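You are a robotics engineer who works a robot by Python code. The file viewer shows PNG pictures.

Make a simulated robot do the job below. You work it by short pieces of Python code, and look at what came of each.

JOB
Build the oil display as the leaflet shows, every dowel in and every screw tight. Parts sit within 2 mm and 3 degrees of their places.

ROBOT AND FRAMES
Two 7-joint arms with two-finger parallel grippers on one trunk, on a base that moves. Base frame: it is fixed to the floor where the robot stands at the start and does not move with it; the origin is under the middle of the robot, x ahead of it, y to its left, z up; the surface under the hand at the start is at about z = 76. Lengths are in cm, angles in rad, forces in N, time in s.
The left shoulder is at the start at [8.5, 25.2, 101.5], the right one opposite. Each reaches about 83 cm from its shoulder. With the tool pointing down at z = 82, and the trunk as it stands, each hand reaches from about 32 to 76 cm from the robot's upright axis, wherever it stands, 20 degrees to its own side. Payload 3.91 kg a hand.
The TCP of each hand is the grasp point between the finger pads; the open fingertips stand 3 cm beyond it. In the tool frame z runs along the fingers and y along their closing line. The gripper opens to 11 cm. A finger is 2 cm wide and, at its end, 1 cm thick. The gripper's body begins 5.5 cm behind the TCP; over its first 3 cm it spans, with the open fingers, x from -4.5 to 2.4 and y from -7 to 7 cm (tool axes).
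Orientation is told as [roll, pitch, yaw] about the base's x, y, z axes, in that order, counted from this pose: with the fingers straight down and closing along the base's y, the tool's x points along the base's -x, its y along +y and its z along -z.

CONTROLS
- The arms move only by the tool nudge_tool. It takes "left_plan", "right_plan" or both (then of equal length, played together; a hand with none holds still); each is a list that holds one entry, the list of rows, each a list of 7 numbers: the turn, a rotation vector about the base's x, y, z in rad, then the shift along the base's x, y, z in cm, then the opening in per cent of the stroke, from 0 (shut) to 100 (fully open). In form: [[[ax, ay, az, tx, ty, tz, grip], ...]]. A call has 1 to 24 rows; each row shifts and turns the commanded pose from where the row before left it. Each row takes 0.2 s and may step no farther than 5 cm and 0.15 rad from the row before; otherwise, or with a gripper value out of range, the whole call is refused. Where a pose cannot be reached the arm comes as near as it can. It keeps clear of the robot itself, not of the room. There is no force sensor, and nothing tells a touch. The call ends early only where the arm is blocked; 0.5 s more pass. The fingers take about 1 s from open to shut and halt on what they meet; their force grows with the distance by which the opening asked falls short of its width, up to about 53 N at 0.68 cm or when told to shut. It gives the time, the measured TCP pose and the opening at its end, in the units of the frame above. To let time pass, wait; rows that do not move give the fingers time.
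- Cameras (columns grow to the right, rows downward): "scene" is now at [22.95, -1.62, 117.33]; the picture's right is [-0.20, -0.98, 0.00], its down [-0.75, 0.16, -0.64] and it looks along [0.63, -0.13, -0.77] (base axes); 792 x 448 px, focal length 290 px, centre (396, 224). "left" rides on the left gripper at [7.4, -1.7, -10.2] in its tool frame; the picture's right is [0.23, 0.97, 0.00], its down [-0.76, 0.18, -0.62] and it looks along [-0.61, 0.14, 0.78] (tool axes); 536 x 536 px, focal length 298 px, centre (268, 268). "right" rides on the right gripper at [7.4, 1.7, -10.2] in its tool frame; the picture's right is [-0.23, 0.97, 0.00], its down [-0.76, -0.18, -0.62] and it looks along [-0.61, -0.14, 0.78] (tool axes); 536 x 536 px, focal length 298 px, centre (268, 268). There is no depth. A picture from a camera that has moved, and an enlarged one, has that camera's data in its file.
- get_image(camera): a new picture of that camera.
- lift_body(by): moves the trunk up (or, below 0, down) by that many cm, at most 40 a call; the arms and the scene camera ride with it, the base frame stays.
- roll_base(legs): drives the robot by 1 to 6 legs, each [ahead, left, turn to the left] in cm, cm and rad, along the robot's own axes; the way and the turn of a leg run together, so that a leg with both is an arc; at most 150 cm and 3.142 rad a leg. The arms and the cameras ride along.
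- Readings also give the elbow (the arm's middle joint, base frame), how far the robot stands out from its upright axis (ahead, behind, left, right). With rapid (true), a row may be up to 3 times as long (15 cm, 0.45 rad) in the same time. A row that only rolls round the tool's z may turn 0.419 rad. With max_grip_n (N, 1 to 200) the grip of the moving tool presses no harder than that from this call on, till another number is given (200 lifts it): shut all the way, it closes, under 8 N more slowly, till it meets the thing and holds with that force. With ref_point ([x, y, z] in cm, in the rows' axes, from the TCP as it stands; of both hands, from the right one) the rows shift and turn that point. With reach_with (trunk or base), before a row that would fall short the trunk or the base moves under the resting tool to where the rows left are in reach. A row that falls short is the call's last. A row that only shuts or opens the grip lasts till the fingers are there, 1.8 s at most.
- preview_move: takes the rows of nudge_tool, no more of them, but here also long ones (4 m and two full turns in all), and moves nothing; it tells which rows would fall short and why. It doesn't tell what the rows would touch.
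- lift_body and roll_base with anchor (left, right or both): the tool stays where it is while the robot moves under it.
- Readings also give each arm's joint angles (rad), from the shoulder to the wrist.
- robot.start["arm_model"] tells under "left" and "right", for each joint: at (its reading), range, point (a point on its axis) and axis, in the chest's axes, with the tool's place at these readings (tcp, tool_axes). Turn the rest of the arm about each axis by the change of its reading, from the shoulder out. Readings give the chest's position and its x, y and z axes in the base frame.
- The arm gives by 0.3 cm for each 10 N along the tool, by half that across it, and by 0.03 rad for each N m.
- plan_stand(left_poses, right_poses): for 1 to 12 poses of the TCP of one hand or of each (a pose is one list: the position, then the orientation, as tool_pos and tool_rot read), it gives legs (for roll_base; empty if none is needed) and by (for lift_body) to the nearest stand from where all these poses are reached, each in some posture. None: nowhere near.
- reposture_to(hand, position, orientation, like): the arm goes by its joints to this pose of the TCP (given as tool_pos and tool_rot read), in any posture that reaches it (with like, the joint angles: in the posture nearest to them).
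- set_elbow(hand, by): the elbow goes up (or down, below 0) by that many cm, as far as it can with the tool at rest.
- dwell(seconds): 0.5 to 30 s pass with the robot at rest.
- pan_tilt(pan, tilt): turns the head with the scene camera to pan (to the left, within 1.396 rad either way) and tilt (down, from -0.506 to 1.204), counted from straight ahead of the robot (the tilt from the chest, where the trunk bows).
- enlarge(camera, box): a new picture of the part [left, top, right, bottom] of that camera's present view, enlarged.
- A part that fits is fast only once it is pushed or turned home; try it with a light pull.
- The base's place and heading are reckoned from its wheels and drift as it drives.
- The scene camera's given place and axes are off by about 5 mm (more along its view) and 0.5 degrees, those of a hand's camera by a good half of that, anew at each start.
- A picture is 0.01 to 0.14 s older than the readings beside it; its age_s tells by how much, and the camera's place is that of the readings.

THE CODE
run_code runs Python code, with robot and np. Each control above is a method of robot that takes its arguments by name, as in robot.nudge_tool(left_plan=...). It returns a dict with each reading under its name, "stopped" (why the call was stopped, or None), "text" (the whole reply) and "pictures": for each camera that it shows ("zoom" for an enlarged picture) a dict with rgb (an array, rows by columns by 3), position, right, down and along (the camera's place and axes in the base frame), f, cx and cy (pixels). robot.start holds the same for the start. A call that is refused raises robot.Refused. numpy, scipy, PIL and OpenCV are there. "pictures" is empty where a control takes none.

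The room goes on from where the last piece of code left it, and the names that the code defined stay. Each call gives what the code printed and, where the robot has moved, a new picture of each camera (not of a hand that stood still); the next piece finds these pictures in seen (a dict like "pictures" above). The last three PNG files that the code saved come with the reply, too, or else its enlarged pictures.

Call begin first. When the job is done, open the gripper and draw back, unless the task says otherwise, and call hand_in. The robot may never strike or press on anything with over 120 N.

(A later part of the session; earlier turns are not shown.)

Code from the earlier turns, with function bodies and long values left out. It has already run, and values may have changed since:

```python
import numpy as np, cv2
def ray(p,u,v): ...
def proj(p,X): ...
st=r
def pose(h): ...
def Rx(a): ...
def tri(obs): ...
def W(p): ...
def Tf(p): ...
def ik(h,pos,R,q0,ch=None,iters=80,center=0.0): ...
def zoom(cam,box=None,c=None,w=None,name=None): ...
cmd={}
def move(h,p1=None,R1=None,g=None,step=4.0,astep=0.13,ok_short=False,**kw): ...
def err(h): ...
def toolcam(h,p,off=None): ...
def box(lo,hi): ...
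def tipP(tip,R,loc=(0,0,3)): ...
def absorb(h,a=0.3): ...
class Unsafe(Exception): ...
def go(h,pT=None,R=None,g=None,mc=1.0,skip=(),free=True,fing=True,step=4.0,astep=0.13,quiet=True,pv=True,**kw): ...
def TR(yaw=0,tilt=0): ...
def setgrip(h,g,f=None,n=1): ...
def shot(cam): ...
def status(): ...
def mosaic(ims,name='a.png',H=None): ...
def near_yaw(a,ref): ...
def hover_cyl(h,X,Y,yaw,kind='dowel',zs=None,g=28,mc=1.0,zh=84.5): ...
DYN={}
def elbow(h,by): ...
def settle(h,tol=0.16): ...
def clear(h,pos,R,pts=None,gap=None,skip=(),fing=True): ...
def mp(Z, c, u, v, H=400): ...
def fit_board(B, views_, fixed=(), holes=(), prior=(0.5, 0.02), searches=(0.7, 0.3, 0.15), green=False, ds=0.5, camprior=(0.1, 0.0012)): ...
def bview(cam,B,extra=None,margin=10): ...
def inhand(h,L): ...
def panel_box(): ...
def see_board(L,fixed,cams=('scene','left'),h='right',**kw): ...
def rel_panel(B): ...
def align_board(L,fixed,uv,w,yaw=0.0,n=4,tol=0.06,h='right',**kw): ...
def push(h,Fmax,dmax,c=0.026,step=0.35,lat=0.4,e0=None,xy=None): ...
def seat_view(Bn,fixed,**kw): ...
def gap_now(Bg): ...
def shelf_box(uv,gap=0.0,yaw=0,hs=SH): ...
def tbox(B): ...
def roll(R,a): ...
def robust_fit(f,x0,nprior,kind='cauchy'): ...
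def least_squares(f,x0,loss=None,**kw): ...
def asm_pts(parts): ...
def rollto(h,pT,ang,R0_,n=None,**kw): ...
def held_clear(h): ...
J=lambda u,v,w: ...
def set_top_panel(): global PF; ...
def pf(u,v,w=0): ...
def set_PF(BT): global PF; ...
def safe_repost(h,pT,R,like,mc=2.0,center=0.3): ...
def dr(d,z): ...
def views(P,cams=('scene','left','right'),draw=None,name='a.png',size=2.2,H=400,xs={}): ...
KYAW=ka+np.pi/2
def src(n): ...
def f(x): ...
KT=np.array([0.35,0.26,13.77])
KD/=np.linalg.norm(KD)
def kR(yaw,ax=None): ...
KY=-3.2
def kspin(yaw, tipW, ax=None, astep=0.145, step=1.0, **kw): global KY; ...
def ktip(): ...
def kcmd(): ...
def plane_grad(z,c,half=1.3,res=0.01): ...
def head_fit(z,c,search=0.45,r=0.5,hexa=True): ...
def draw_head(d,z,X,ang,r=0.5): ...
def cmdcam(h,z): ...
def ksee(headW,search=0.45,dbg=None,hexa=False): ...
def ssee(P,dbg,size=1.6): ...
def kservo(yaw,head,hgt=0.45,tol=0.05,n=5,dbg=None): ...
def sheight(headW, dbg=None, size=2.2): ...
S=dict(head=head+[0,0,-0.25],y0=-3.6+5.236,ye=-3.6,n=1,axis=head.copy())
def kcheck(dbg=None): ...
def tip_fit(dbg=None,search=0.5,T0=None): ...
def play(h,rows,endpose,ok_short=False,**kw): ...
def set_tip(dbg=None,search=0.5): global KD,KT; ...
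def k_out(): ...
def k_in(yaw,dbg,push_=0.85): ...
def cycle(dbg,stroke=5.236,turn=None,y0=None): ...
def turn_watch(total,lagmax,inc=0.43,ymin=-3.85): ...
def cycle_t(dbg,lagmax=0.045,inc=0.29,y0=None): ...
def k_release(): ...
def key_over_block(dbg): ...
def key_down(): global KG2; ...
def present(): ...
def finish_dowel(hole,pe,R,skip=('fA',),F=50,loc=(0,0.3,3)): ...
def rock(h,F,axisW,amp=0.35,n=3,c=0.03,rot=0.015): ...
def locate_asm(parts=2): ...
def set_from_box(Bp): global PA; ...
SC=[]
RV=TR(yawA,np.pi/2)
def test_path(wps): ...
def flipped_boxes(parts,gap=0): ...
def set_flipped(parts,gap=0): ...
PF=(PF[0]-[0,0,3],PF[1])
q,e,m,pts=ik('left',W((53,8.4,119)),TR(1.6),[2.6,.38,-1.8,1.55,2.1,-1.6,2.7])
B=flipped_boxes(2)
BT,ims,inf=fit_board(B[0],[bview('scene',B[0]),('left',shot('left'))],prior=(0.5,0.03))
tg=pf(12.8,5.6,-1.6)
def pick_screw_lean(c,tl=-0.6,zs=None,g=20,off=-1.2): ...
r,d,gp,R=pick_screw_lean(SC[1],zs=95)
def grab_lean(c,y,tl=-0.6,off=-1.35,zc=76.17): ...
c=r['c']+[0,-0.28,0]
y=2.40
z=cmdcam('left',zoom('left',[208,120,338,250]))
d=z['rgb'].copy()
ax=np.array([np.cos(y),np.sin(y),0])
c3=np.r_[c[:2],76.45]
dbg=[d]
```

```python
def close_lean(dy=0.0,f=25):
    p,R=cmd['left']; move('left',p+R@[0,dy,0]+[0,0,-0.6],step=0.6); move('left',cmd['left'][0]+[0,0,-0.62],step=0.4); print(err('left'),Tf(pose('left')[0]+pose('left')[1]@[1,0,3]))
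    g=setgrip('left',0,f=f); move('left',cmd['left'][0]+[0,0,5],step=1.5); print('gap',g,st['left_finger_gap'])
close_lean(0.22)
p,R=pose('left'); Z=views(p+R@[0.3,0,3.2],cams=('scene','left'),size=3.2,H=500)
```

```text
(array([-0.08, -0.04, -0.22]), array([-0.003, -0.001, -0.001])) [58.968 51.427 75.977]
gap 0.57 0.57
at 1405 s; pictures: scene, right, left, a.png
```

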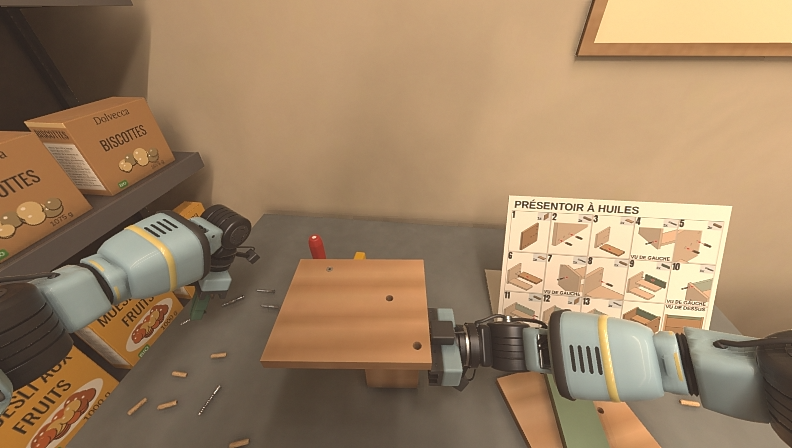

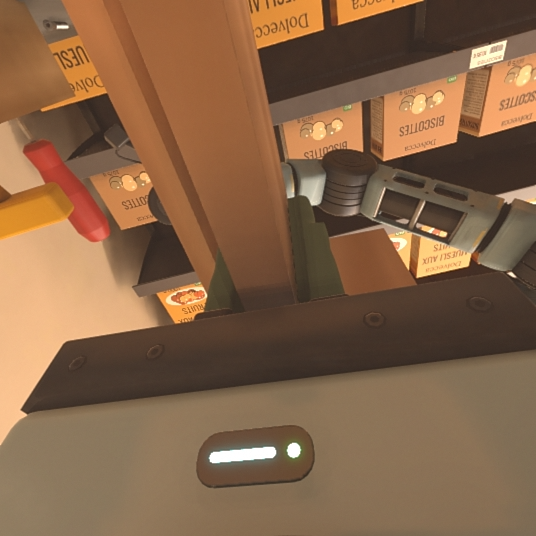

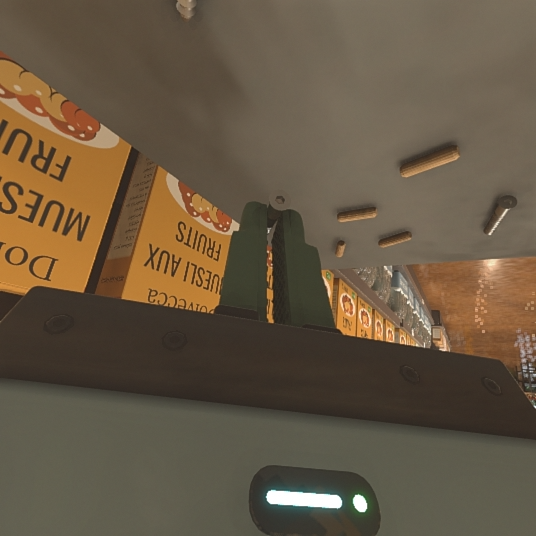

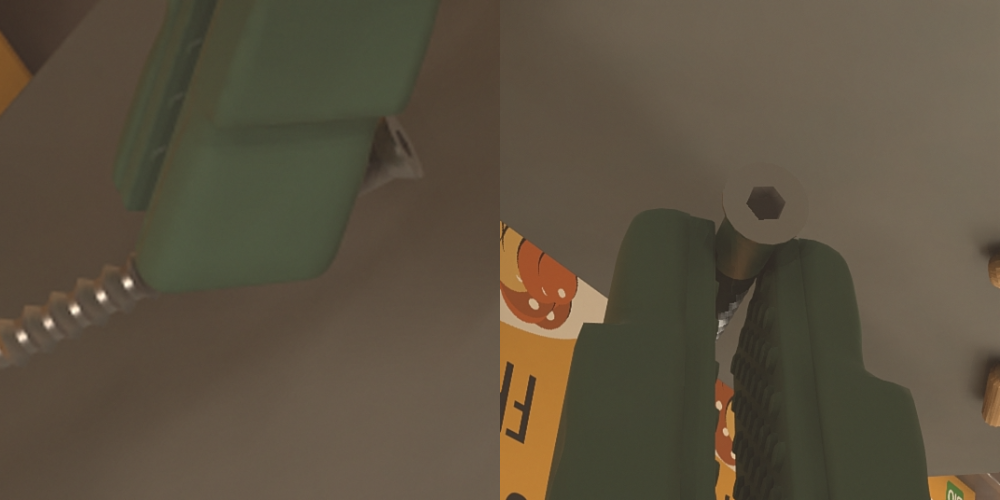

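```python
zz,u,v=mp(Z,'left',265,203,500); tc=toolcam('left',zz); dr=ray(tc,u,v)
print('by y=0',tc['position']-dr*tc['position'][1]/dr[1]); 
SD=np.array([-np.cos(.6),0,np.sin(.6)]); nrm=np.array([np.sin(.6),0,np.cos(.6)])
for hh in (0.3,0.45): s=((np.array([1,0,3])@nrm-hh)-tc['position']@nrm)/(dr@nrm); print(hh,tc['position']+s*dr)
SHD=np.array([1.72,0,1.98]); STIP=SHD+5*SD
RS=TR(1.57,np.pi/2-0.6)
go('left',(56,46,98),TR(2.1,0.0),quiet=False); go('left',(54,36,111),TR(1.57,0.6),quiet=False); go('left',Tf(tipP(tg+[0,0,5],RS,STIP)),RS,quiet=False)
go('left',Tf(tipP(tg+[0,0,1.5],RS,STIP)),RS,quiet=False); settle('left')
def show_screw():
    p,R=pose('left')
    def dr_(d,z):
        for X,c_ in ((p+R@SHD,(0,255,0)),(p+R@STIP,(0,255,0)),(tg,(255,0,0))): cv2.drawMarker(d,tuple(int(k) for k in proj(z,X)),c_,cv2.MARKER_CROSS,10)
    return views(p+R@STIP+[0,0,1.5],cams=('scene','left'),size=3.5,H=536,draw=dr_)
Z=show_screw()
```

```text
by y=0 [ 1.932 -0.     1.715]
0.3 [1.744 0.065 2.127]
0.45 [1.864 0.023 1.864]
((5.6, 'rack', 'elbow', np.float64(1.0)), np.float64(0.0), np.float64(0.27), array([ 1.62,  1.21, -1.07,  1.72,  1.46, -1.74,  2.57]))
((5.1, 'rack', 'elbow', np.float64(0.33)), np.float64(0.0), np.float64(0.33), array([ 1.72,  1.2 , -0.89,  1.73,  2.06, -1.67,  2.2 ]))
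((6.0, 'rack', 'elbow', np.float64(0.11)), np.float64(0.0), np.float64(0.35), array([ 1.64,  0.82, -0.93,  1.99,  1.94, -1.14,  2.65]))
((3.7, 'A', 'finger', np.float64(1.0)), np.float64(0.0), np.float64(0.41), array([ 1.58,  0.85, -0.97,  2.01,  1.91, -1.08,  2.59]))
at 1411 s; pictures: scene, right, left, a.png
```

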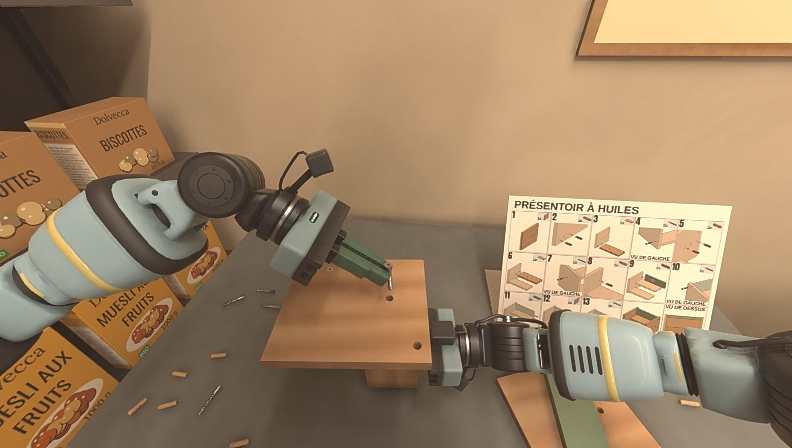

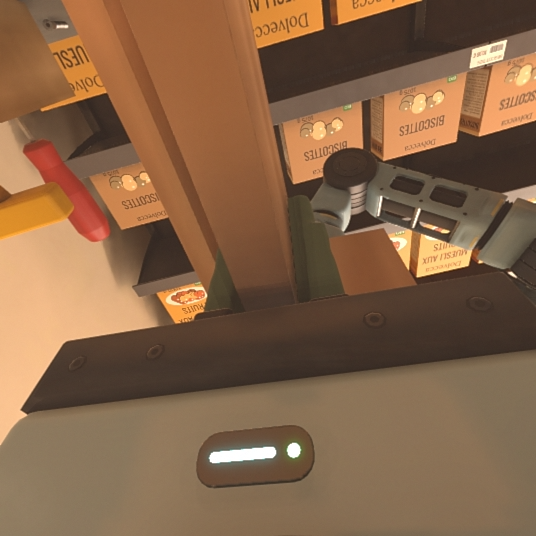

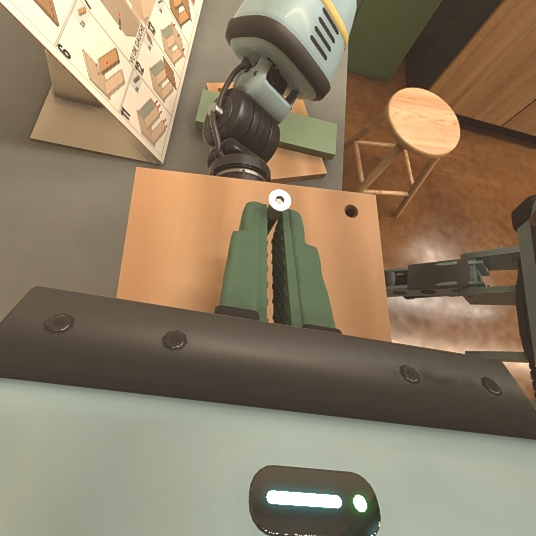

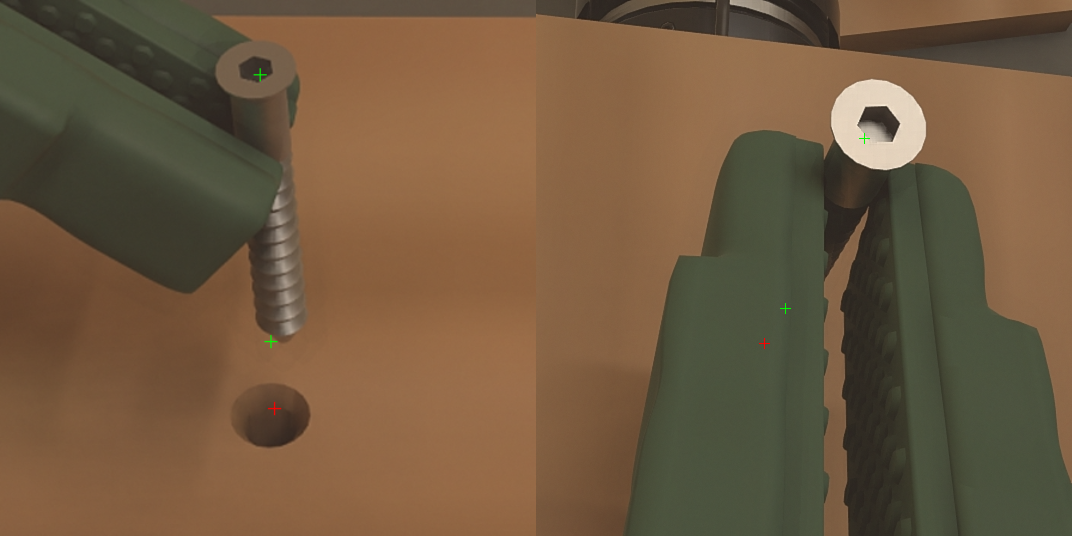

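```python
SD=np.array([-np.cos(.647),0,np.sin(.647)]); SHD=np.array([1.84,0.03,1.9]); STIP=SHD+5*SD; STIP[1]=0; RS=TR(1.57,np.pi/2-0.647)
def hole_cmd(uv,B=None):
    # the top panel as the left camera sees it, in the frame of the commanded pose
    B=flipped_boxes(1)[0] if B is None else B
    z=cmdcam('left',zoom('left',[60,60,480,400])); Bn,ims,inf=fit_board(B,[('left',z)],prior=([.4,.4,.1],[.002,.002,.01]),camprior=(0.005,0.0002))
    return Bn[0]+Bn[1]@np.array([uv[0]-8,uv[1]-6.3,-0.8]),ims[0],inf
move('left',tipP(tg+[0,0,1.0],RS,STIP),RS)
for i in range(2):
    hc,im,inf=hole_cmd((12.8,5.6)); e=hc+[0,0,0.6]-(cmd['left'][0]+cmd['left'][1]@STIP); print(Tf(e).round(2),inf['n'],inf['sd'][:3])
    if np.linalg.norm(e[:2])>0.08 or i==0: move('left',cmd['left'][0]+e*[0.8,0.8,1])
Z=show_screw()
```

```text
[ 0.08 -0.03 -0.44] [(0, 0, 68)] [0.016 0.015 0.019]
[-0.    0.03  0.1 ] [(0, 0, 69)] [0.016 0.015 0.019]
at 1412 s; pictures: scene, right, left, a.png
```

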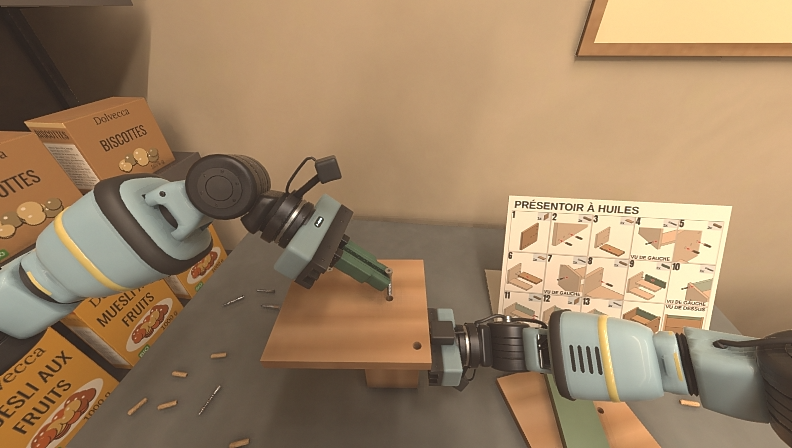

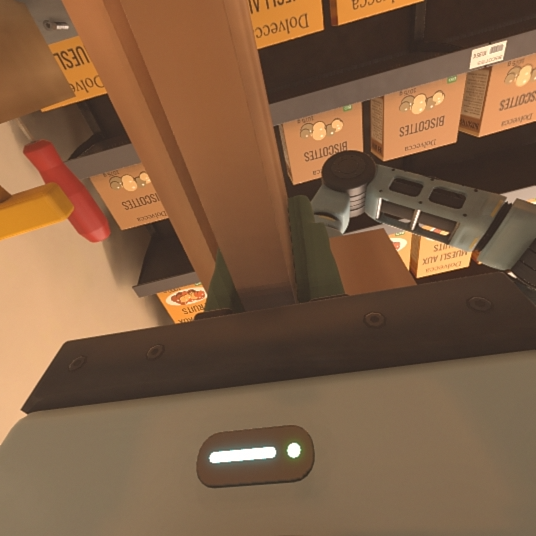

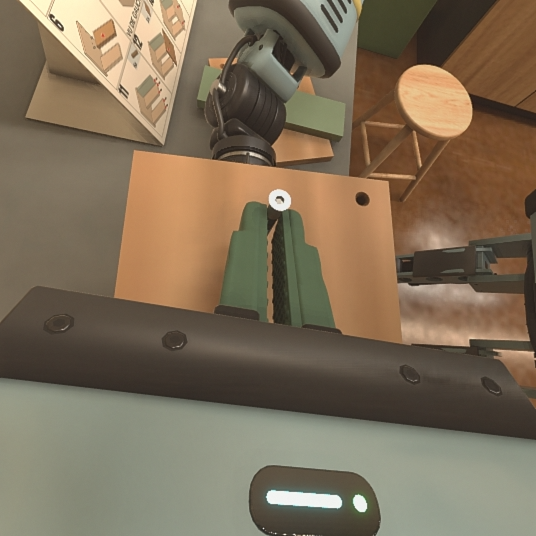

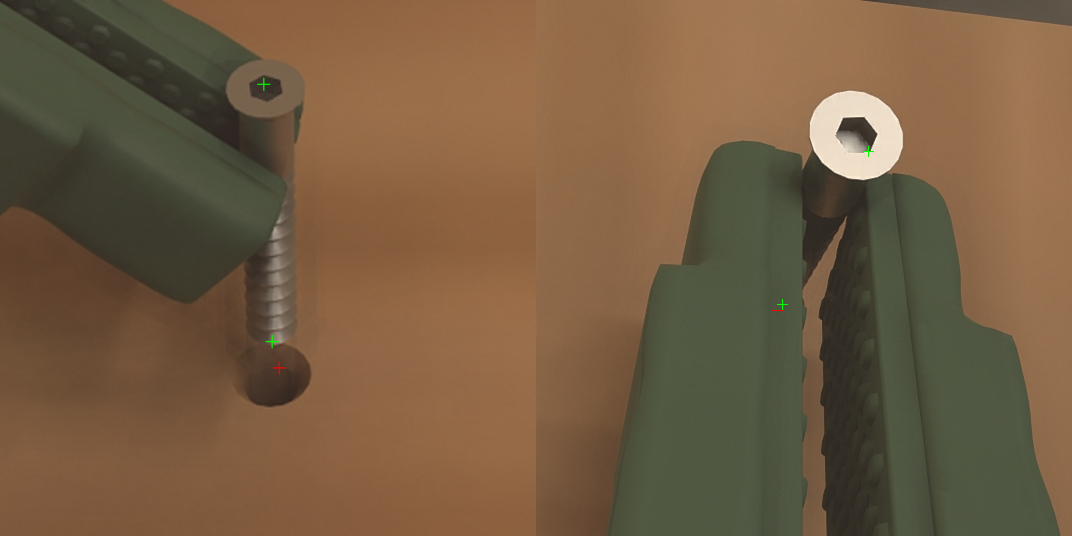

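```python
def drop_screw(d=2.15):
    p0=cmd['left'][0].copy()
    for k in (0.45,0.75,1.0):
        move('left',p0-[0,0,d*k],step=0.4); e=err('left'); print(e)
        if e[0][2]>0.4: raise Unsafe('screw blocked')
    setgrip('left',16); setgrip('left',24); R=cmd['left'][1]; move('left',cmd['left'][0]+R@[0,0,-3]+[0,0,1],step=1); move('left',cmd['left'][0]+R@[0,0,-3]+[0,0,2],step=2)
drop_screw()
Z=views(tg+[0,0,1.5],cams=('scene','left'),size=3,H=448)
```

```text
(array([-0.06,  0.08,  0.15]), array([ 0.008,  0.001, -0.001]))
(array([-0.02,  0.04, -0.12]), array([ 0.008,  0.003, -0.001]))
(array([-0.  ,  0.05,  0.07]), array([ 0.008,  0.003, -0.001]))
at 1418 s; pictures: scene, right, left, a.png
```

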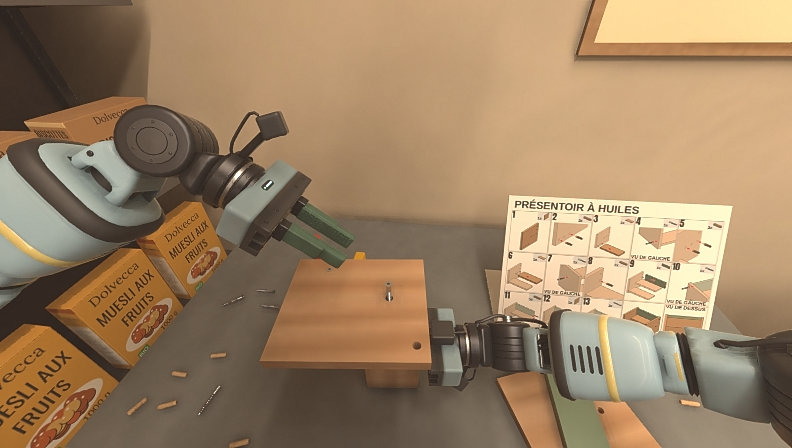

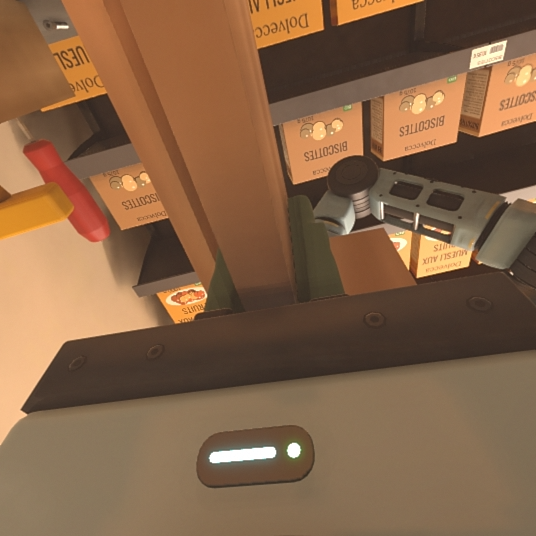

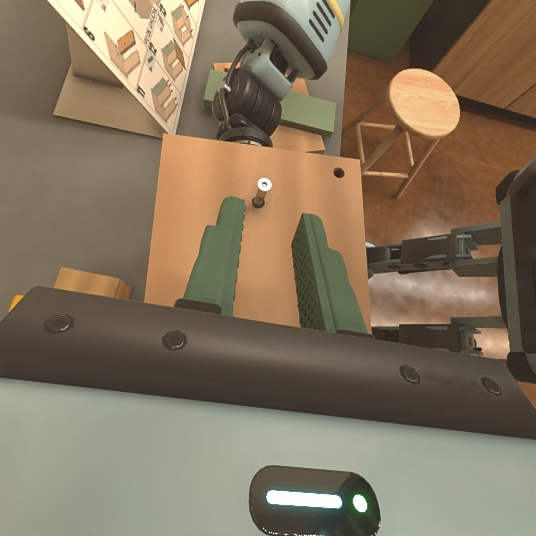

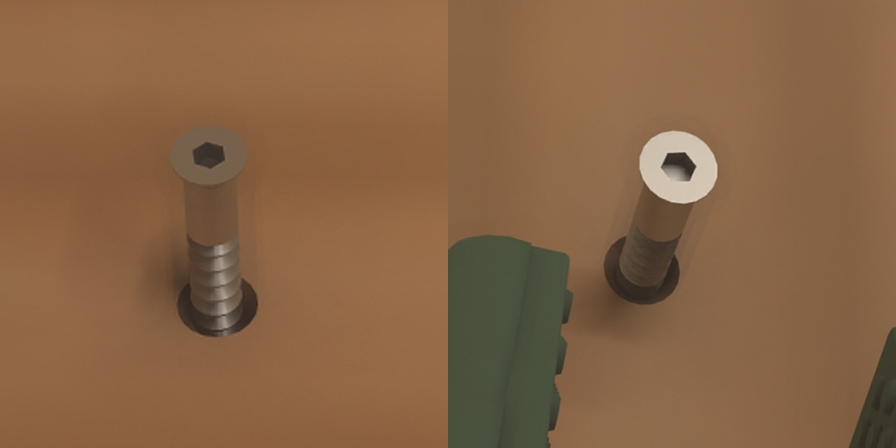

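```python
DYN['screw']=box(Tf(tg)-[.5,.5,0],Tf(tg)+[.5,.5,3])
def key_locate(dbg):
    c=W((71.1,18.8,89.6)); z=cmdcam('left',zoom('left',[190,110,360,280])); im,_,_,g=plane_grad(z,c,half=5,res=0.02)
    f=im.astype(int); m=((f[...,0]-f[...,2]>85)&(f[...,1]>f[...,2]*2.2)&(f[...,1]>0.55*f[...,0])).astype(np.uint8)
    m=cv2.morphologyEx(m,cv2.MORPH_OPEN,np.ones((5,5),np.uint8)); cs,_=cv2.findContours(m,cv2.RETR_EXTERNAL,cv2.CHAIN_APPROX_NONE); cn=max(cs,key=cv2.contourArea)
    (cx,cy),(w,h_),a=cv2.minAreaRect(cn); a=np.radians(a if w>h_ else a+90); dirT=np.array([np.sin(a),np.cos(a)])
    full=np.zeros_like(m); cv2.drawContours(full,[cv2.convexHull(cn)],-1,1,-1); full=cv2.erode(full,np.ones((9,9),np.uint8))
    n,lab,stt,cen=cv2.connectedComponentsWithStats(((full>0)&(f[...,0]-f[...,2]<45)).astype(np.uint8)); k=1+stt[1:,4].argmax()
    X=Tf(c)+[g[0]+cen[k][1]*.02,g[0]+cen[k][0]*.02,0]; yaw=near_yaw(np.arctan2(dirT[1],dirT[0])+np.pi/2,1.54)
    d=im.copy(); cv2.drawContours(d,[cv2.boxPoints(cv2.minAreaRect(cn)).astype(int)],-1,(0,255,0),1); cv2.circle(d,tuple(int(q) for q in cen[k]),3,(255,0,0),-1); dbg.append(d)
    print('key',X.round(2),round(yaw,3),round(max(w,h_)*.02,2),round(min(w,h_)*.02,2)); return X,yaw
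go('left',(58,22,114),TR(1.54,0.4),g=100,quiet=False); go('left',(70,19,110),TR(1.54,0),quiet=False); go('left',(71.05,18.8,97.5),quiet=False)
dbg=[]; KX,kyaw=key_locate(dbg); mosaic(dbg,'a.png',400); status()
```

```text
((7.5, 'A', 'finger', np.float64(0.25)), np.float64(0.0), np.float64(0.27), array([ 1.98,  0.79, -1.07,  1.68,  1.87, -1.74,  2.53]))
((6.3, 'A', 'finger', np.float64(0.8)), np.float64(0.0), np.float64(0.14), array([ 2.1 ,  0.36, -1.32,  1.06,  1.52, -1.87,  2.25]))
((4.1, 'A', 'finger', np.float64(0.6)), np.float64(0.0), np.float64(0.37), array([ 1.94,  0.37, -1.45,  1.08,  1.48, -1.64,  2.25]))
key [70.89 18.88 89.6 ] 1.551 7.37 2.7
left [71.07 18.96 97.75] rpy [ 0.   -0.    1.54] gap 10.98 q [1.953, 0.38, -1.459, 1.091, 1.489, -1.639, 2.248] elb [ 46.  37. 115.] [(4.4, 'A', 'body'), (4.8, 'key', 'finger')]
right [53.12  7.85 89.85] rpy [-2.9  -1.57 -1.68] gap 1.58 q [1.716, 0.41, -1.988, 1.497, 0.515, 0.709, 0.663] elb [ 44. -34. 106.] [(-0.3, 'A', 'held'), (-0.2, 's1', 'held')]
at 1422 s; pictures: scene, right, left, a.png
```

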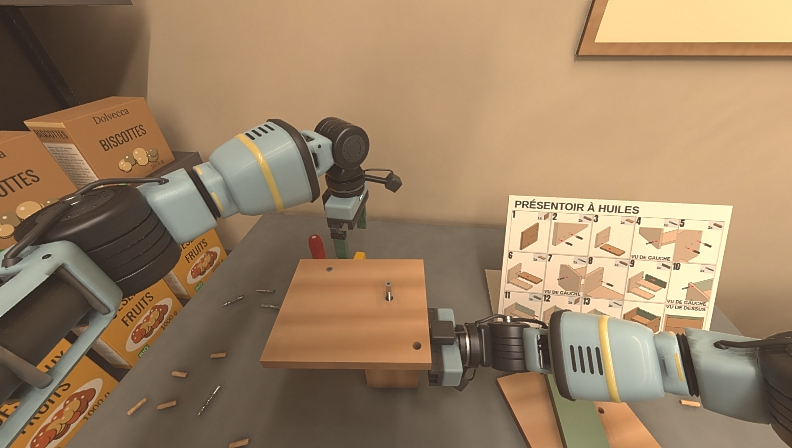

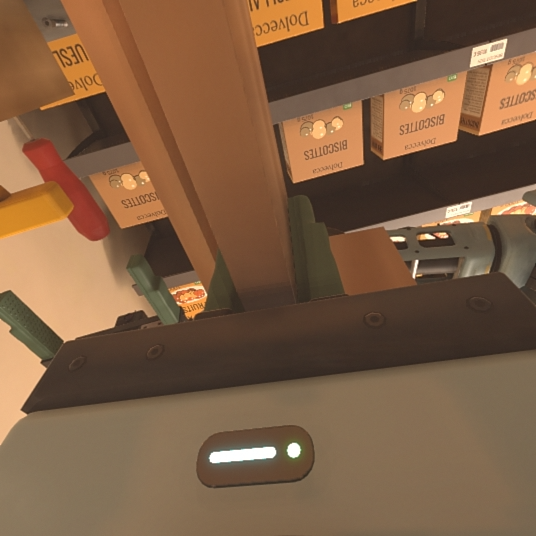

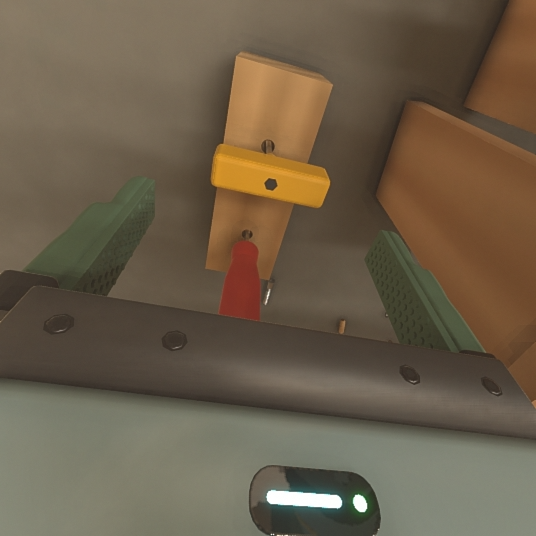

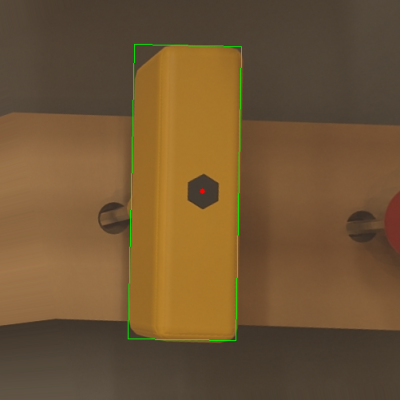

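```python
def key_take(KX,kyaw):
    global KY,KT,KD
    R=TR(kyaw,0); go('left',(KX[0],KX[1],93.5),R,skip=('fkey',),quiet=False); settle('left'); go('left',(KX[0],KX[1],90.2),R,skip=('fkey',),step=1.2,quiet=False)
    g=setgrip('left',0,f=200); print('gap',g,err('left')); assert 7.3<g<7.7
    for z in (93,97,101): go('left',(KX[0],KX[1],z),R,skip=('key',),step=1.5)
    KY=kyaw; KT=np.array([0,0,13.77]); dbg=[]; set_tip(dbg,search=0.7); print('KT',KT); return dbg
elbow('left',5)
dbg=key_take(KX,kyaw); mosaic(dbg,'a.png',400); status()
```

```text
elbow [ 45.4  36.  120. ] (array([-0.02, -0.02,  0.14]), array([0.001, 0.002, 0.001]))
((3.9, 'A', 'body', np.float64(1.0)), np.float64(0.0), np.float64(0.63), array([ 2.06,  0.36, -1.85,  1.08,  1.75, -1.38,  2.25]))
((2.9, 'red', 'body', np.float64(1.0)), np.float64(0.0), np.float64(0.67), array([ 2.  ,  0.35, -1.84,  1.06,  1.71, -1.34,  2.24]))
gap 7.51 (array([-0.09,  0.08, -0.07]), array([-0.001,  0.001, -0.001]))
weak tip fit 0.4908230621798888 [ 0.18  -0.209 13.77 ]
KT [ 0.    0.   13.77]
left [ 70.84  19.03 101.09] rpy [ 0.   -0.    1.55] gap 7.51 q [2.164, 0.368, -1.792, 1.08, 1.787, -1.51, 2.239] elb [ 45.  36. 121.] [(6.0, 'A', 'finger'), (7.0, 'red', 'finger')]
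right [53.12  7.85 89.86] rpy [-2.92 -1.56 -1.67] gap 1.58 q [1.705, 0.405, -1.991, 1.487, 0.513, 0.716, 0.663] elb [ 44. -34. 106.] [(-0.2, 'A', 'held'), (-0.2, 's1', 'held')]
at 1429 s; pictures: scene, left, a.png
```

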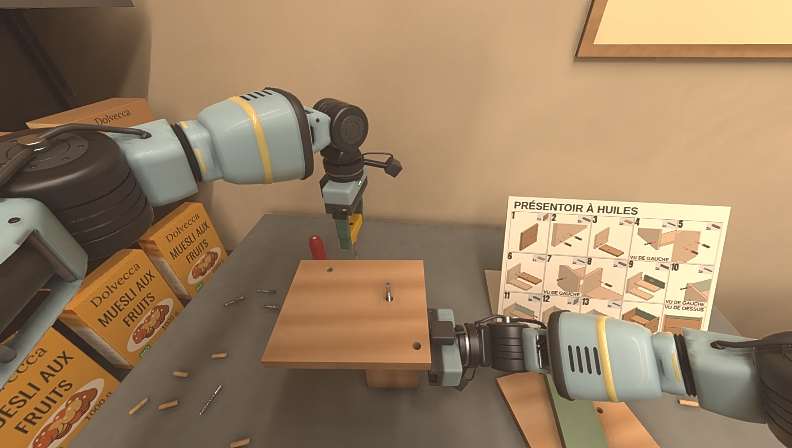

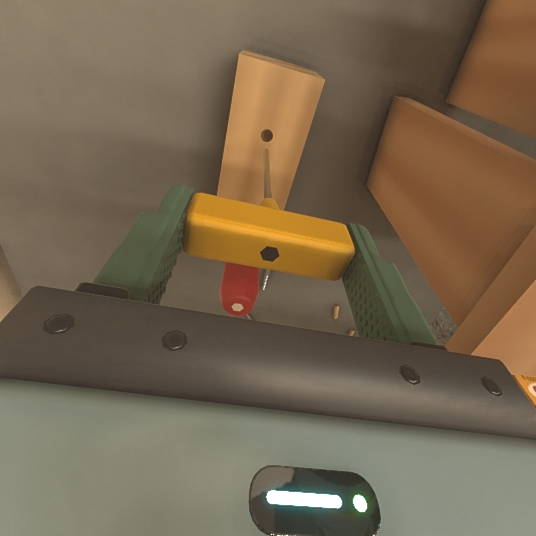

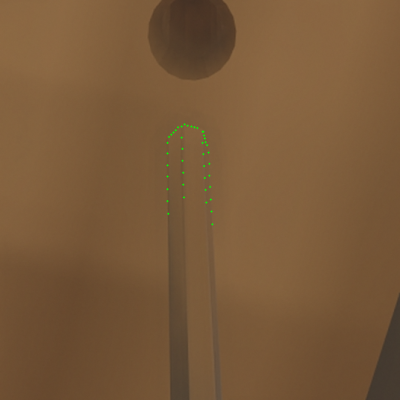

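```python
KT=np.array([0.18,-0.21,13.7]); KP=np.array([0.0,-0.02,1.4]); KD=(KT-KP)/np.linalg.norm(KT-KP)
def key_to(tgW,proud=2.7):
    z=Tf(tgW)[2]+proud+13.8+2.5
    go('left',(70,18.5,z-4),kR(KY),skip=('key',)); go('left',(68,17.5,z),kR(KY)); go('left',Tf(tipP(tgW+W([1.3,0,proud+2.5]),kR(KY),KT)),kR(KY),quiet=False)
    kspin(KY,tgW+W([1.3,0,proud+1.0])); absorb('left',0.4); set_tip(search=0.4); print('KT',KT)
key_to(tg)
def dr_(d,z): cv2.drawMarker(d,tuple(int(k) for k in proj(z,ktip())),(0,255,0),cv2.MARKER_CROSS,10)
Z=views(tg+[0,0,3.2],cams=('scene','left'),size=2.2,H=536,draw=dr_)
H={c:head_fit(Z[c],tg+[0,0,2.7]) for c in('scene','left')}
X,res=tri([(Z[c],*H[c]['uv']) for c in H]); print('head',Tf(X),res,[(H[c]['ang'],H[c]['sh']) for c in H]); status()
```

```text
((13.0, 'screw', 'finger', np.float64(0.83)), np.float64(0.0), np.float64(0.24), array([ 2.57,  0.33, -1.62,  1.49,  2.1 , -1.76,  2.75]))
KT [ 0.196 -0.211 13.7  ]
head [ 53.16    8.611 104.485] [[-6.1, -2.6], [2.7, -7.9]] [(np.float64(0.2962500000000001), 1.0), (np.float64(0.28218104288145357), 1.0)]
left [ 54.38   8.32 119.07] rpy [ 0.02 -0.01  1.55] gap 7.51 q [2.555, 0.344, -1.634, 1.534, 2.093, -1.73, 2.765] elb [ 41.  35. 132.] [(11.6, 'screw', 'finger'), (14.3, 'A', 'finger')]
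right [53.1   7.85 89.87] rpy [-3.14 -1.57 -1.45] gap 1.58 q [1.731, 0.415, -1.99, 1.515, 0.522, 0.702, 0.663] elb [ 44. -34. 106.] [(-0.2, 'A', 'held'), (-0.2, 's1', 'held')]
at 1434 s; pictures: scene, right, left, a.png
```

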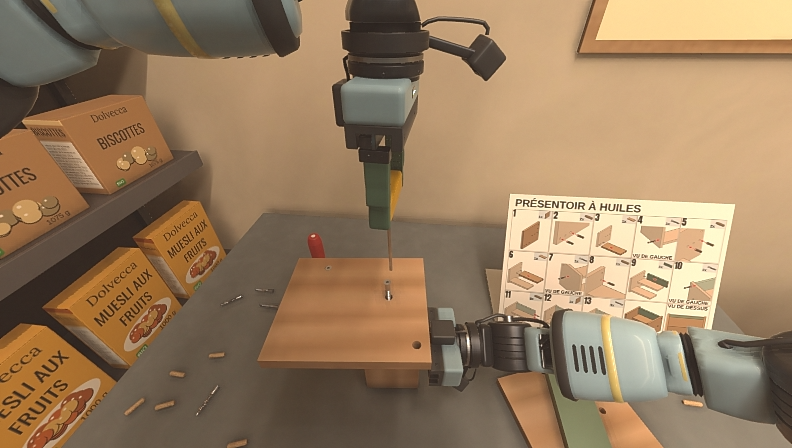

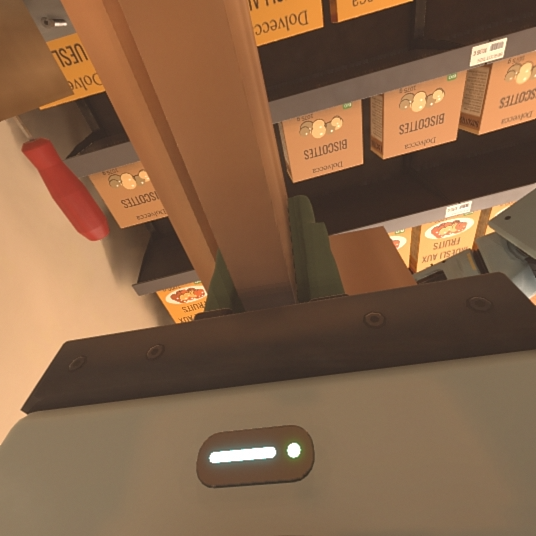

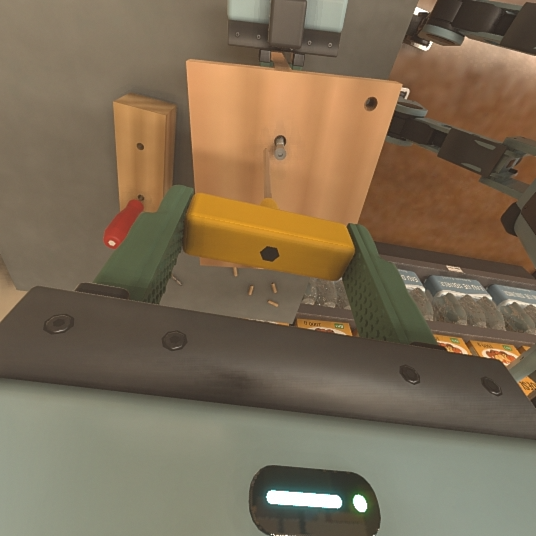

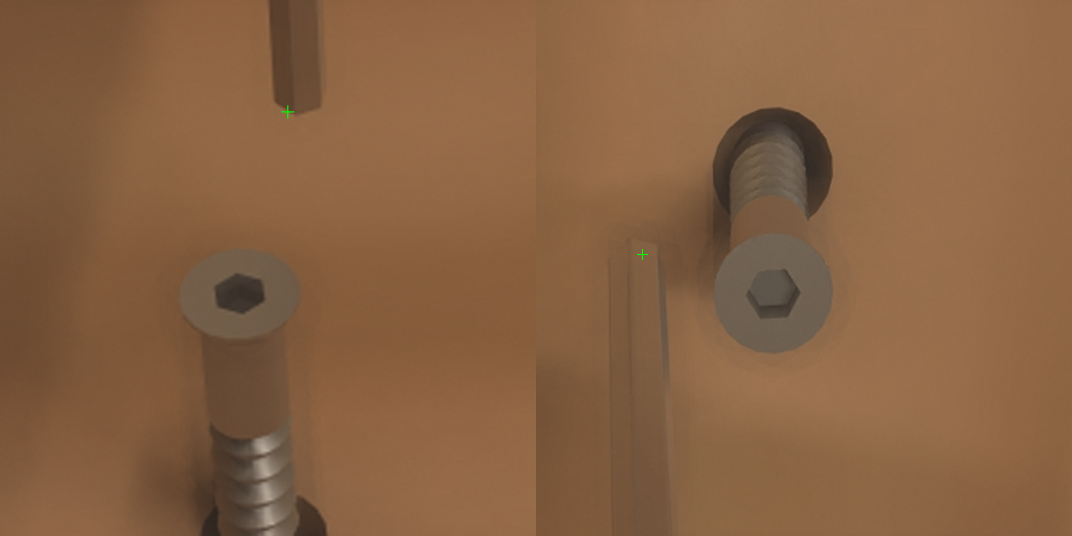

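```python
KT[2]=13.6; set_tip(search=0.3)
def hole_in_view(tgW):
    pl=shot('left'); q=cmdcam('left',pl); z=cmdcam('left',zoom('left',c=proj(q,tgW),w=56)); return head_fit(z,tgW,search=0.4,r=0.55,hexa=False)
def first_stroke(tgW,hz,dbg,ymax=1.68,yend=-3.6):
    global S
    Hh=ksee(np.r_[tgW[:2],hz],dbg=dbg,hexa=True); Ho=hole_in_view(tgW); lean=Hh['X']-Ho['X']; lean[2]=0
    print('lean',Tf(lean).round(2),round(Ho['r'],2),round(Ho['s'],2),'ang',round(Hh['ang'],2),round(Hh['sh'],2))
    y0=Hh['ang']+np.pi/6; y0+=np.pi/3*np.floor((ymax-y0)/(np.pi/3))
    S=dict(head=Hh['X'].copy(),n=1,axis=tgW.copy())
    inf=k_in(y0,dbg,push_=0.6); t=kcmd()
    if np.linalg.norm(lean)<0.35: t=t-0.7*lean
    t[2]-=0.25; kspin(y0,t); z0=ktip()[2]; S['head'][:2]=t[:2]
    turn=y0-yend; kspin(yend,kcmd()+[0,0,-0.3*turn/6.283]); z1=ktip()[2]; zp=hz-0.3*turn/6.283
    hs=sheight(np.r_[tgW[:2],zp],dbg); S['head'][2]=(zp+z1+0.25)/2; print('first',inf,'tip z %.2f>%.2f'%(z0,z1),hs,err('left'),kcheck()[0].round(2))
dbg=[]; first_stroke(tg,104.45,dbg)
cycle(dbg); cycle(dbg)
mosaic(dbg[-6:],'a.png',300)
```

```text
lean [0.08 0.17 0.  ] 0.54 0.89 ang 0.29 1.0
first [(0.01, 0.09)] tip z 104.18>103.97 (104.26653411589633, 0.9) (array([-0.1 , -0.06,  0.58]), array([-0.005, -0.001,  0.008])) [0.01 0.01]
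2 in [(0.02, 0.07)] tip z 103.86>103.64 lag 0.011 [-0.003 -0.003  0.007] head 103.97 seen 104.06 (0.90) proud 2.28 seat 0.02 q [ 2.37 -1.81 -2.26] vise -0.005 [ 0.23 -0.21]
3 in [(0.02, 0.07)] tip z 103.74>103.33 lag 0.009 [-0.006 -0.005  0.015] head 103.71 seen 103.84 (0.90) proud 2.02 seat 0.02 q [ 2.37 -1.81 -2.26] vise -0.009 [ 0.23 -0.19]
at 1484 s; pictures: scene, right, left, a.png
```

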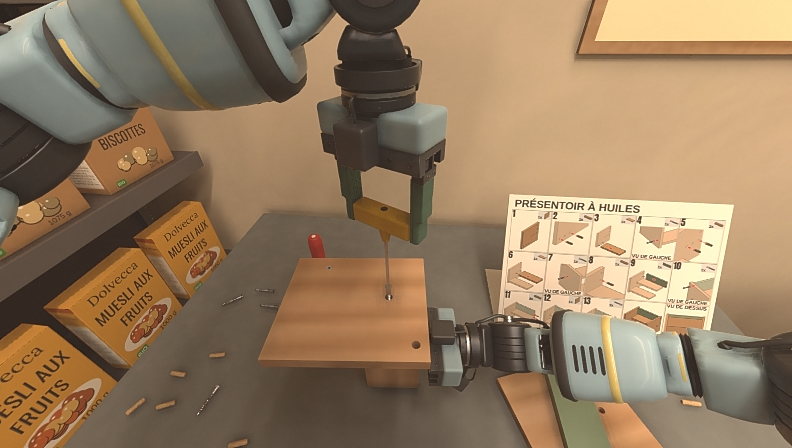

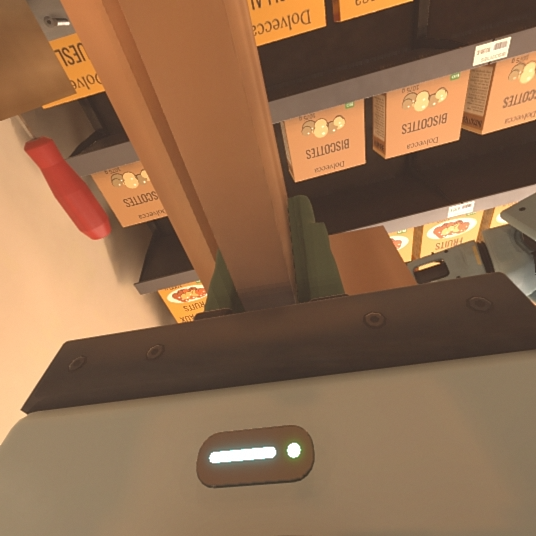

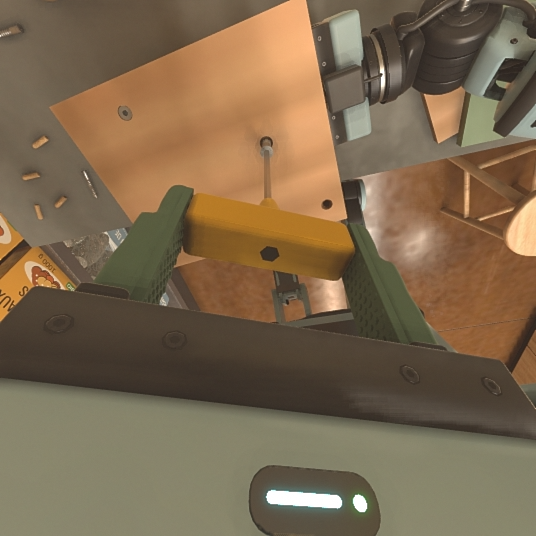

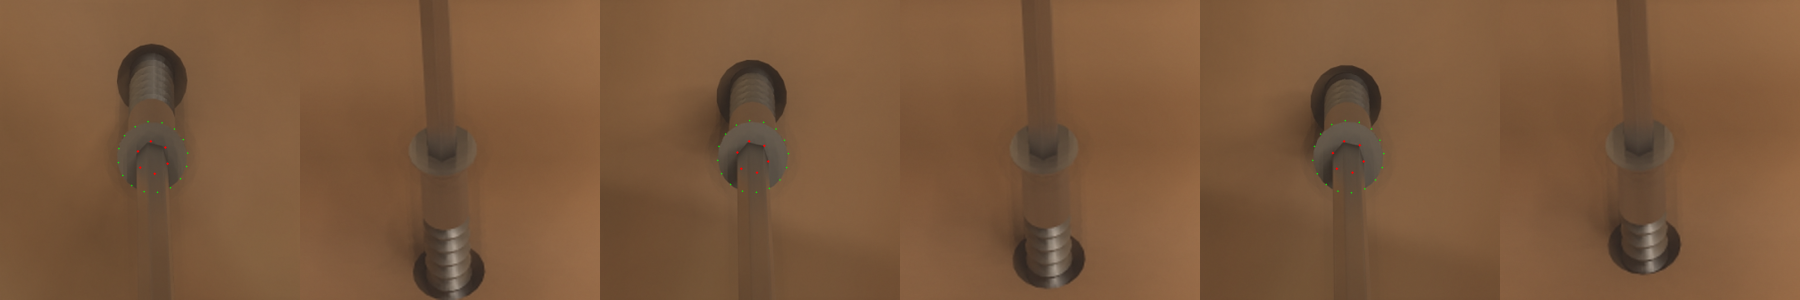

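```python
import time; t0=time.time(); dbg=[]
for i in range(7):
    pr=cycle(dbg)
    if err('left')[1][2]>0.04 or pr<0.35: break
mosaic(dbg[-4:],'a.png',300); print(time.time()-t0)
```

```text
4 in [(0.01, 0.08)] tip z 103.42>103.06 lag 0.011 [-0.008 -0.004  0.014] head 103.44 seen 103.56 (0.90) proud 1.75 seat 0.02 q [ 2.37 -1.8  -2.26] vise -0.013 [ 0.25 -0.19]
5 in [(0.05, 0.04)] tip z 103.21>102.89 lag 0.009 [-0.006 -0.002  0.016] head 103.23 seen 103.36 (0.90) proud 1.54 seat 0.04 q [ 2.4  -1.78 -2.26] vise -0.013 [ 0.23 -0.16]
6 in [(0.01, 0.08)] tip z 102.99>102.67 lag 0.009 [-0.011 -0.008  0.018] head 103.01 seen 103.12 (0.90) proud 1.31 seat 0.02 q [ 2.33 -1.81 -2.24] vise -0.007 [ 0.27 -0.17]
7 in [(0.02, 0.07)] tip z 102.62>102.45 lag 0.013 [-0.002 -0.005  0.02 ] head 102.78 seen 102.90 (0.90) proud 1.09 seat 0.02 q [ 2.32 -1.8  -2.24] vise -0.01 [ 0.28 -0.16]
8 in [(0.04, 0.05)] tip z 102.42>102.10 lag 0.01 [-0.005 -0.003  0.016] head 102.50 seen 102.61 (0.90) proud 0.80 seat 0.02 q [ 2.28 -1.79 -2.25] vise -0.011 [ 0.28 -0.15]
9 in [(0.16, 0.08), (0.09, 0.18), (0.28, 0.2)] tip z 102.39>102.44 lag -0.009 [-0.002 -0.002 -0.006] head 102.51 seen 102.60 (0.91) proud 0.82 seat 0.42 q [ 2.33 -1.8  -2.28] vise 0.005 [ 0.4  -0.18]
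10 in [(0.03, 0.06)] tip z 102.15>101.98 lag 0.009 [-0.003  0.001  0.018] head 102.31 seen 102.45 (0.90) proud 0.62 seat 0.03 q [ 2.33 -1.77 -2.25] vise -0.009 [ 0.3  -0.14]
355.477735042572
at 1628 s; pictures: scene, right, left, a.png
```

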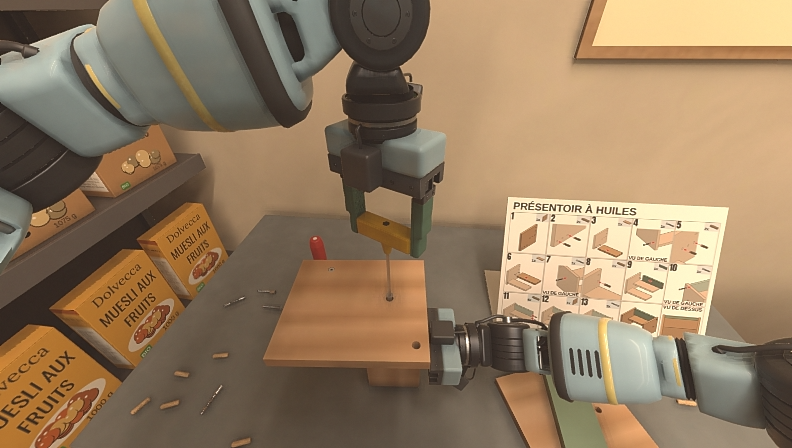

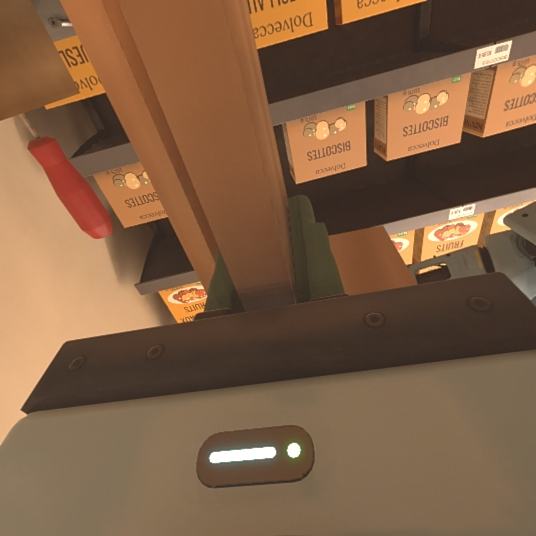

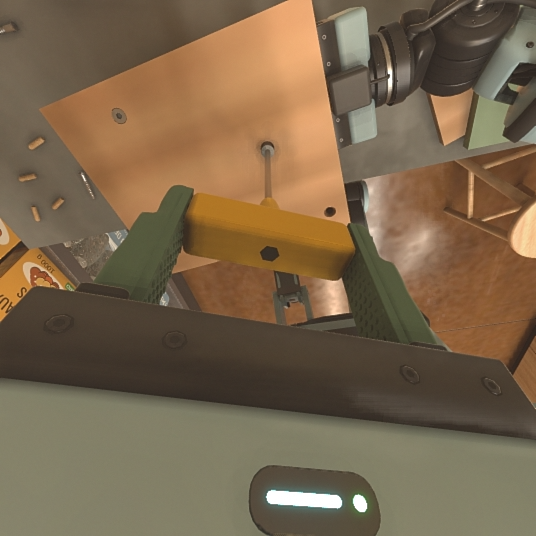

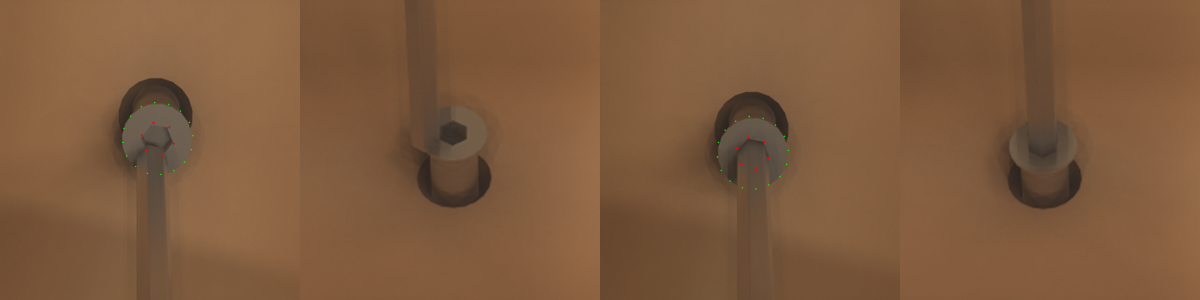

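```python
def k_in(yaw,dbg,push_=0.85):
    global KT,KD
    log=[]
    for attempt in range(3):
        kspin(yaw,S['head']+[0,0,0.7]); absorb('left',0.15)
        T,s=tip_fit(search=0.06 if attempt==0 else 0.3)
        if s>0.55 and (attempt>0 or np.linalg.norm(T-KT)<0.09): KT=T if attempt>0 else (KT+T)/2; KD=(KT-KP)/np.linalg.norm(KT-KP)
        hd,*inf=kservo(yaw,S['head'],hgt=0.55,n=2,tol=0.06); S['head']=hd
        t=kcmd(); t[:2]=t[:2]+0.6*(hd-t)[:2]; ok=False
        for k in range(3):
            t[2]=hd[2]-0.45; kspin(yaw,t,step=0.4); es,et,H=kcheck(dbg); log.append((round(float(np.linalg.norm(es)),2),round(float(np.linalg.norm(et)),2)))
            if np.linalg.norm(es)<0.065 or np.linalg.norm(et)<0.035: ok=True; break
            t[2]=hd[2]+0.4; kspin(yaw,t); t=t+cmd['left'][1]@np.r_[et*0.6,0]; kspin(yaw,t)
        if ok: break
    if not ok: raise Unsafe('not seated '+str(log))
    t[2]=hd[2]-push_; kspin(yaw,t); S['head'][:2]=t[:2]
    return log
def turn_watch(total,lagmax,inc=0.43,ymin=-3.85,l0=0.0):
    log=[]; done=0; hit_=False
    while done<total-1e-3 and KY>ymin+0.02:
        lag=err('left')[1][2]; a=min(inc if lag<0.043 else (0.1 if lag<lagmax-0.022 else 0.05),total-done,KY-ymin)
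        kspin(KY-a,kcmd()+[0,0,-0.3*a/6.283]); done+=a; lag=err('left')[1][2]; log.append((round(done,2),int(lag*1000),int(err('right')[1][2]*1000)))
        if lag>lagmax: hit_=True; break
    S['head'][2]-=0.3*done/6.283
    print(' turn',[(a,b) for a,b,c in log],'vise',log[-1][2]); return hit_
dbg=[]; cycle(dbg); cycle(dbg); dbg=[]
for i in range(3):
    if cycle_t(dbg,lagmax=0.08,inc=0.29): print('TIGHT'); break
mosaic(dbg[-4:],'a.png',300)
```

```text
11 in [(0.05, 0.05)] tip z 102.04>101.60 lag 0.005 [-0.002 -0.006  0.021] head 102.00 seen 102.10 (0.90) proud 0.31 seat 0.03 q [ 2.27 -1.81 -2.23] vise -0.01 [ 0.29 -0.13]
12 in [(0.04, 0.05)] tip z 101.69>101.51 lag 0.008 [-0.009  0.     0.02 ] head 101.82 seen 101.94 (0.89) proud 0.12 seat 0.03 q [ 2.25 -1.77 -2.25] vise -0.014 [ 0.31 -0.13]
 turn [(0.29, 28), (0.58, 26), (0.87, 29), (1.16, 27), (1.45, 24), (1.74, 21), (2.03, 31), (2.32, 30), (2.61, 28), (2.9, 25), (3.19, 29), (3.48, 26), (3.77, 28), (4.06, 28), (4.35, 28), (4.64, 27), (4.93, 25), (5.22, 23), (5.24, 26)] vise -20
13 in [(0.06, 0.04)] tip z 101.44>101.21 proud -0.18 seat 0.05 gaps 7.5 1.58
 turn [(0.29, 31), (0.58, 32), (0.87, 37), (1.16, 34), (1.45, 35), (1.74, 36), (2.03, 33), (2.32, 36), (2.61, 37), (2.9, 39), (3.19, 35), (3.48, 41), (3.77, 66), (3.82, 74), (3.87, 77), (3.92, 77), (3.97, 85)] vise -63
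14 in [(0.06, 0.03)] tip z 101.28>100.97 proud -0.41 seat 0.07 gaps 7.5 1.57
TIGHT
at 1723 s; pictures: scene, right, left, a.png
```

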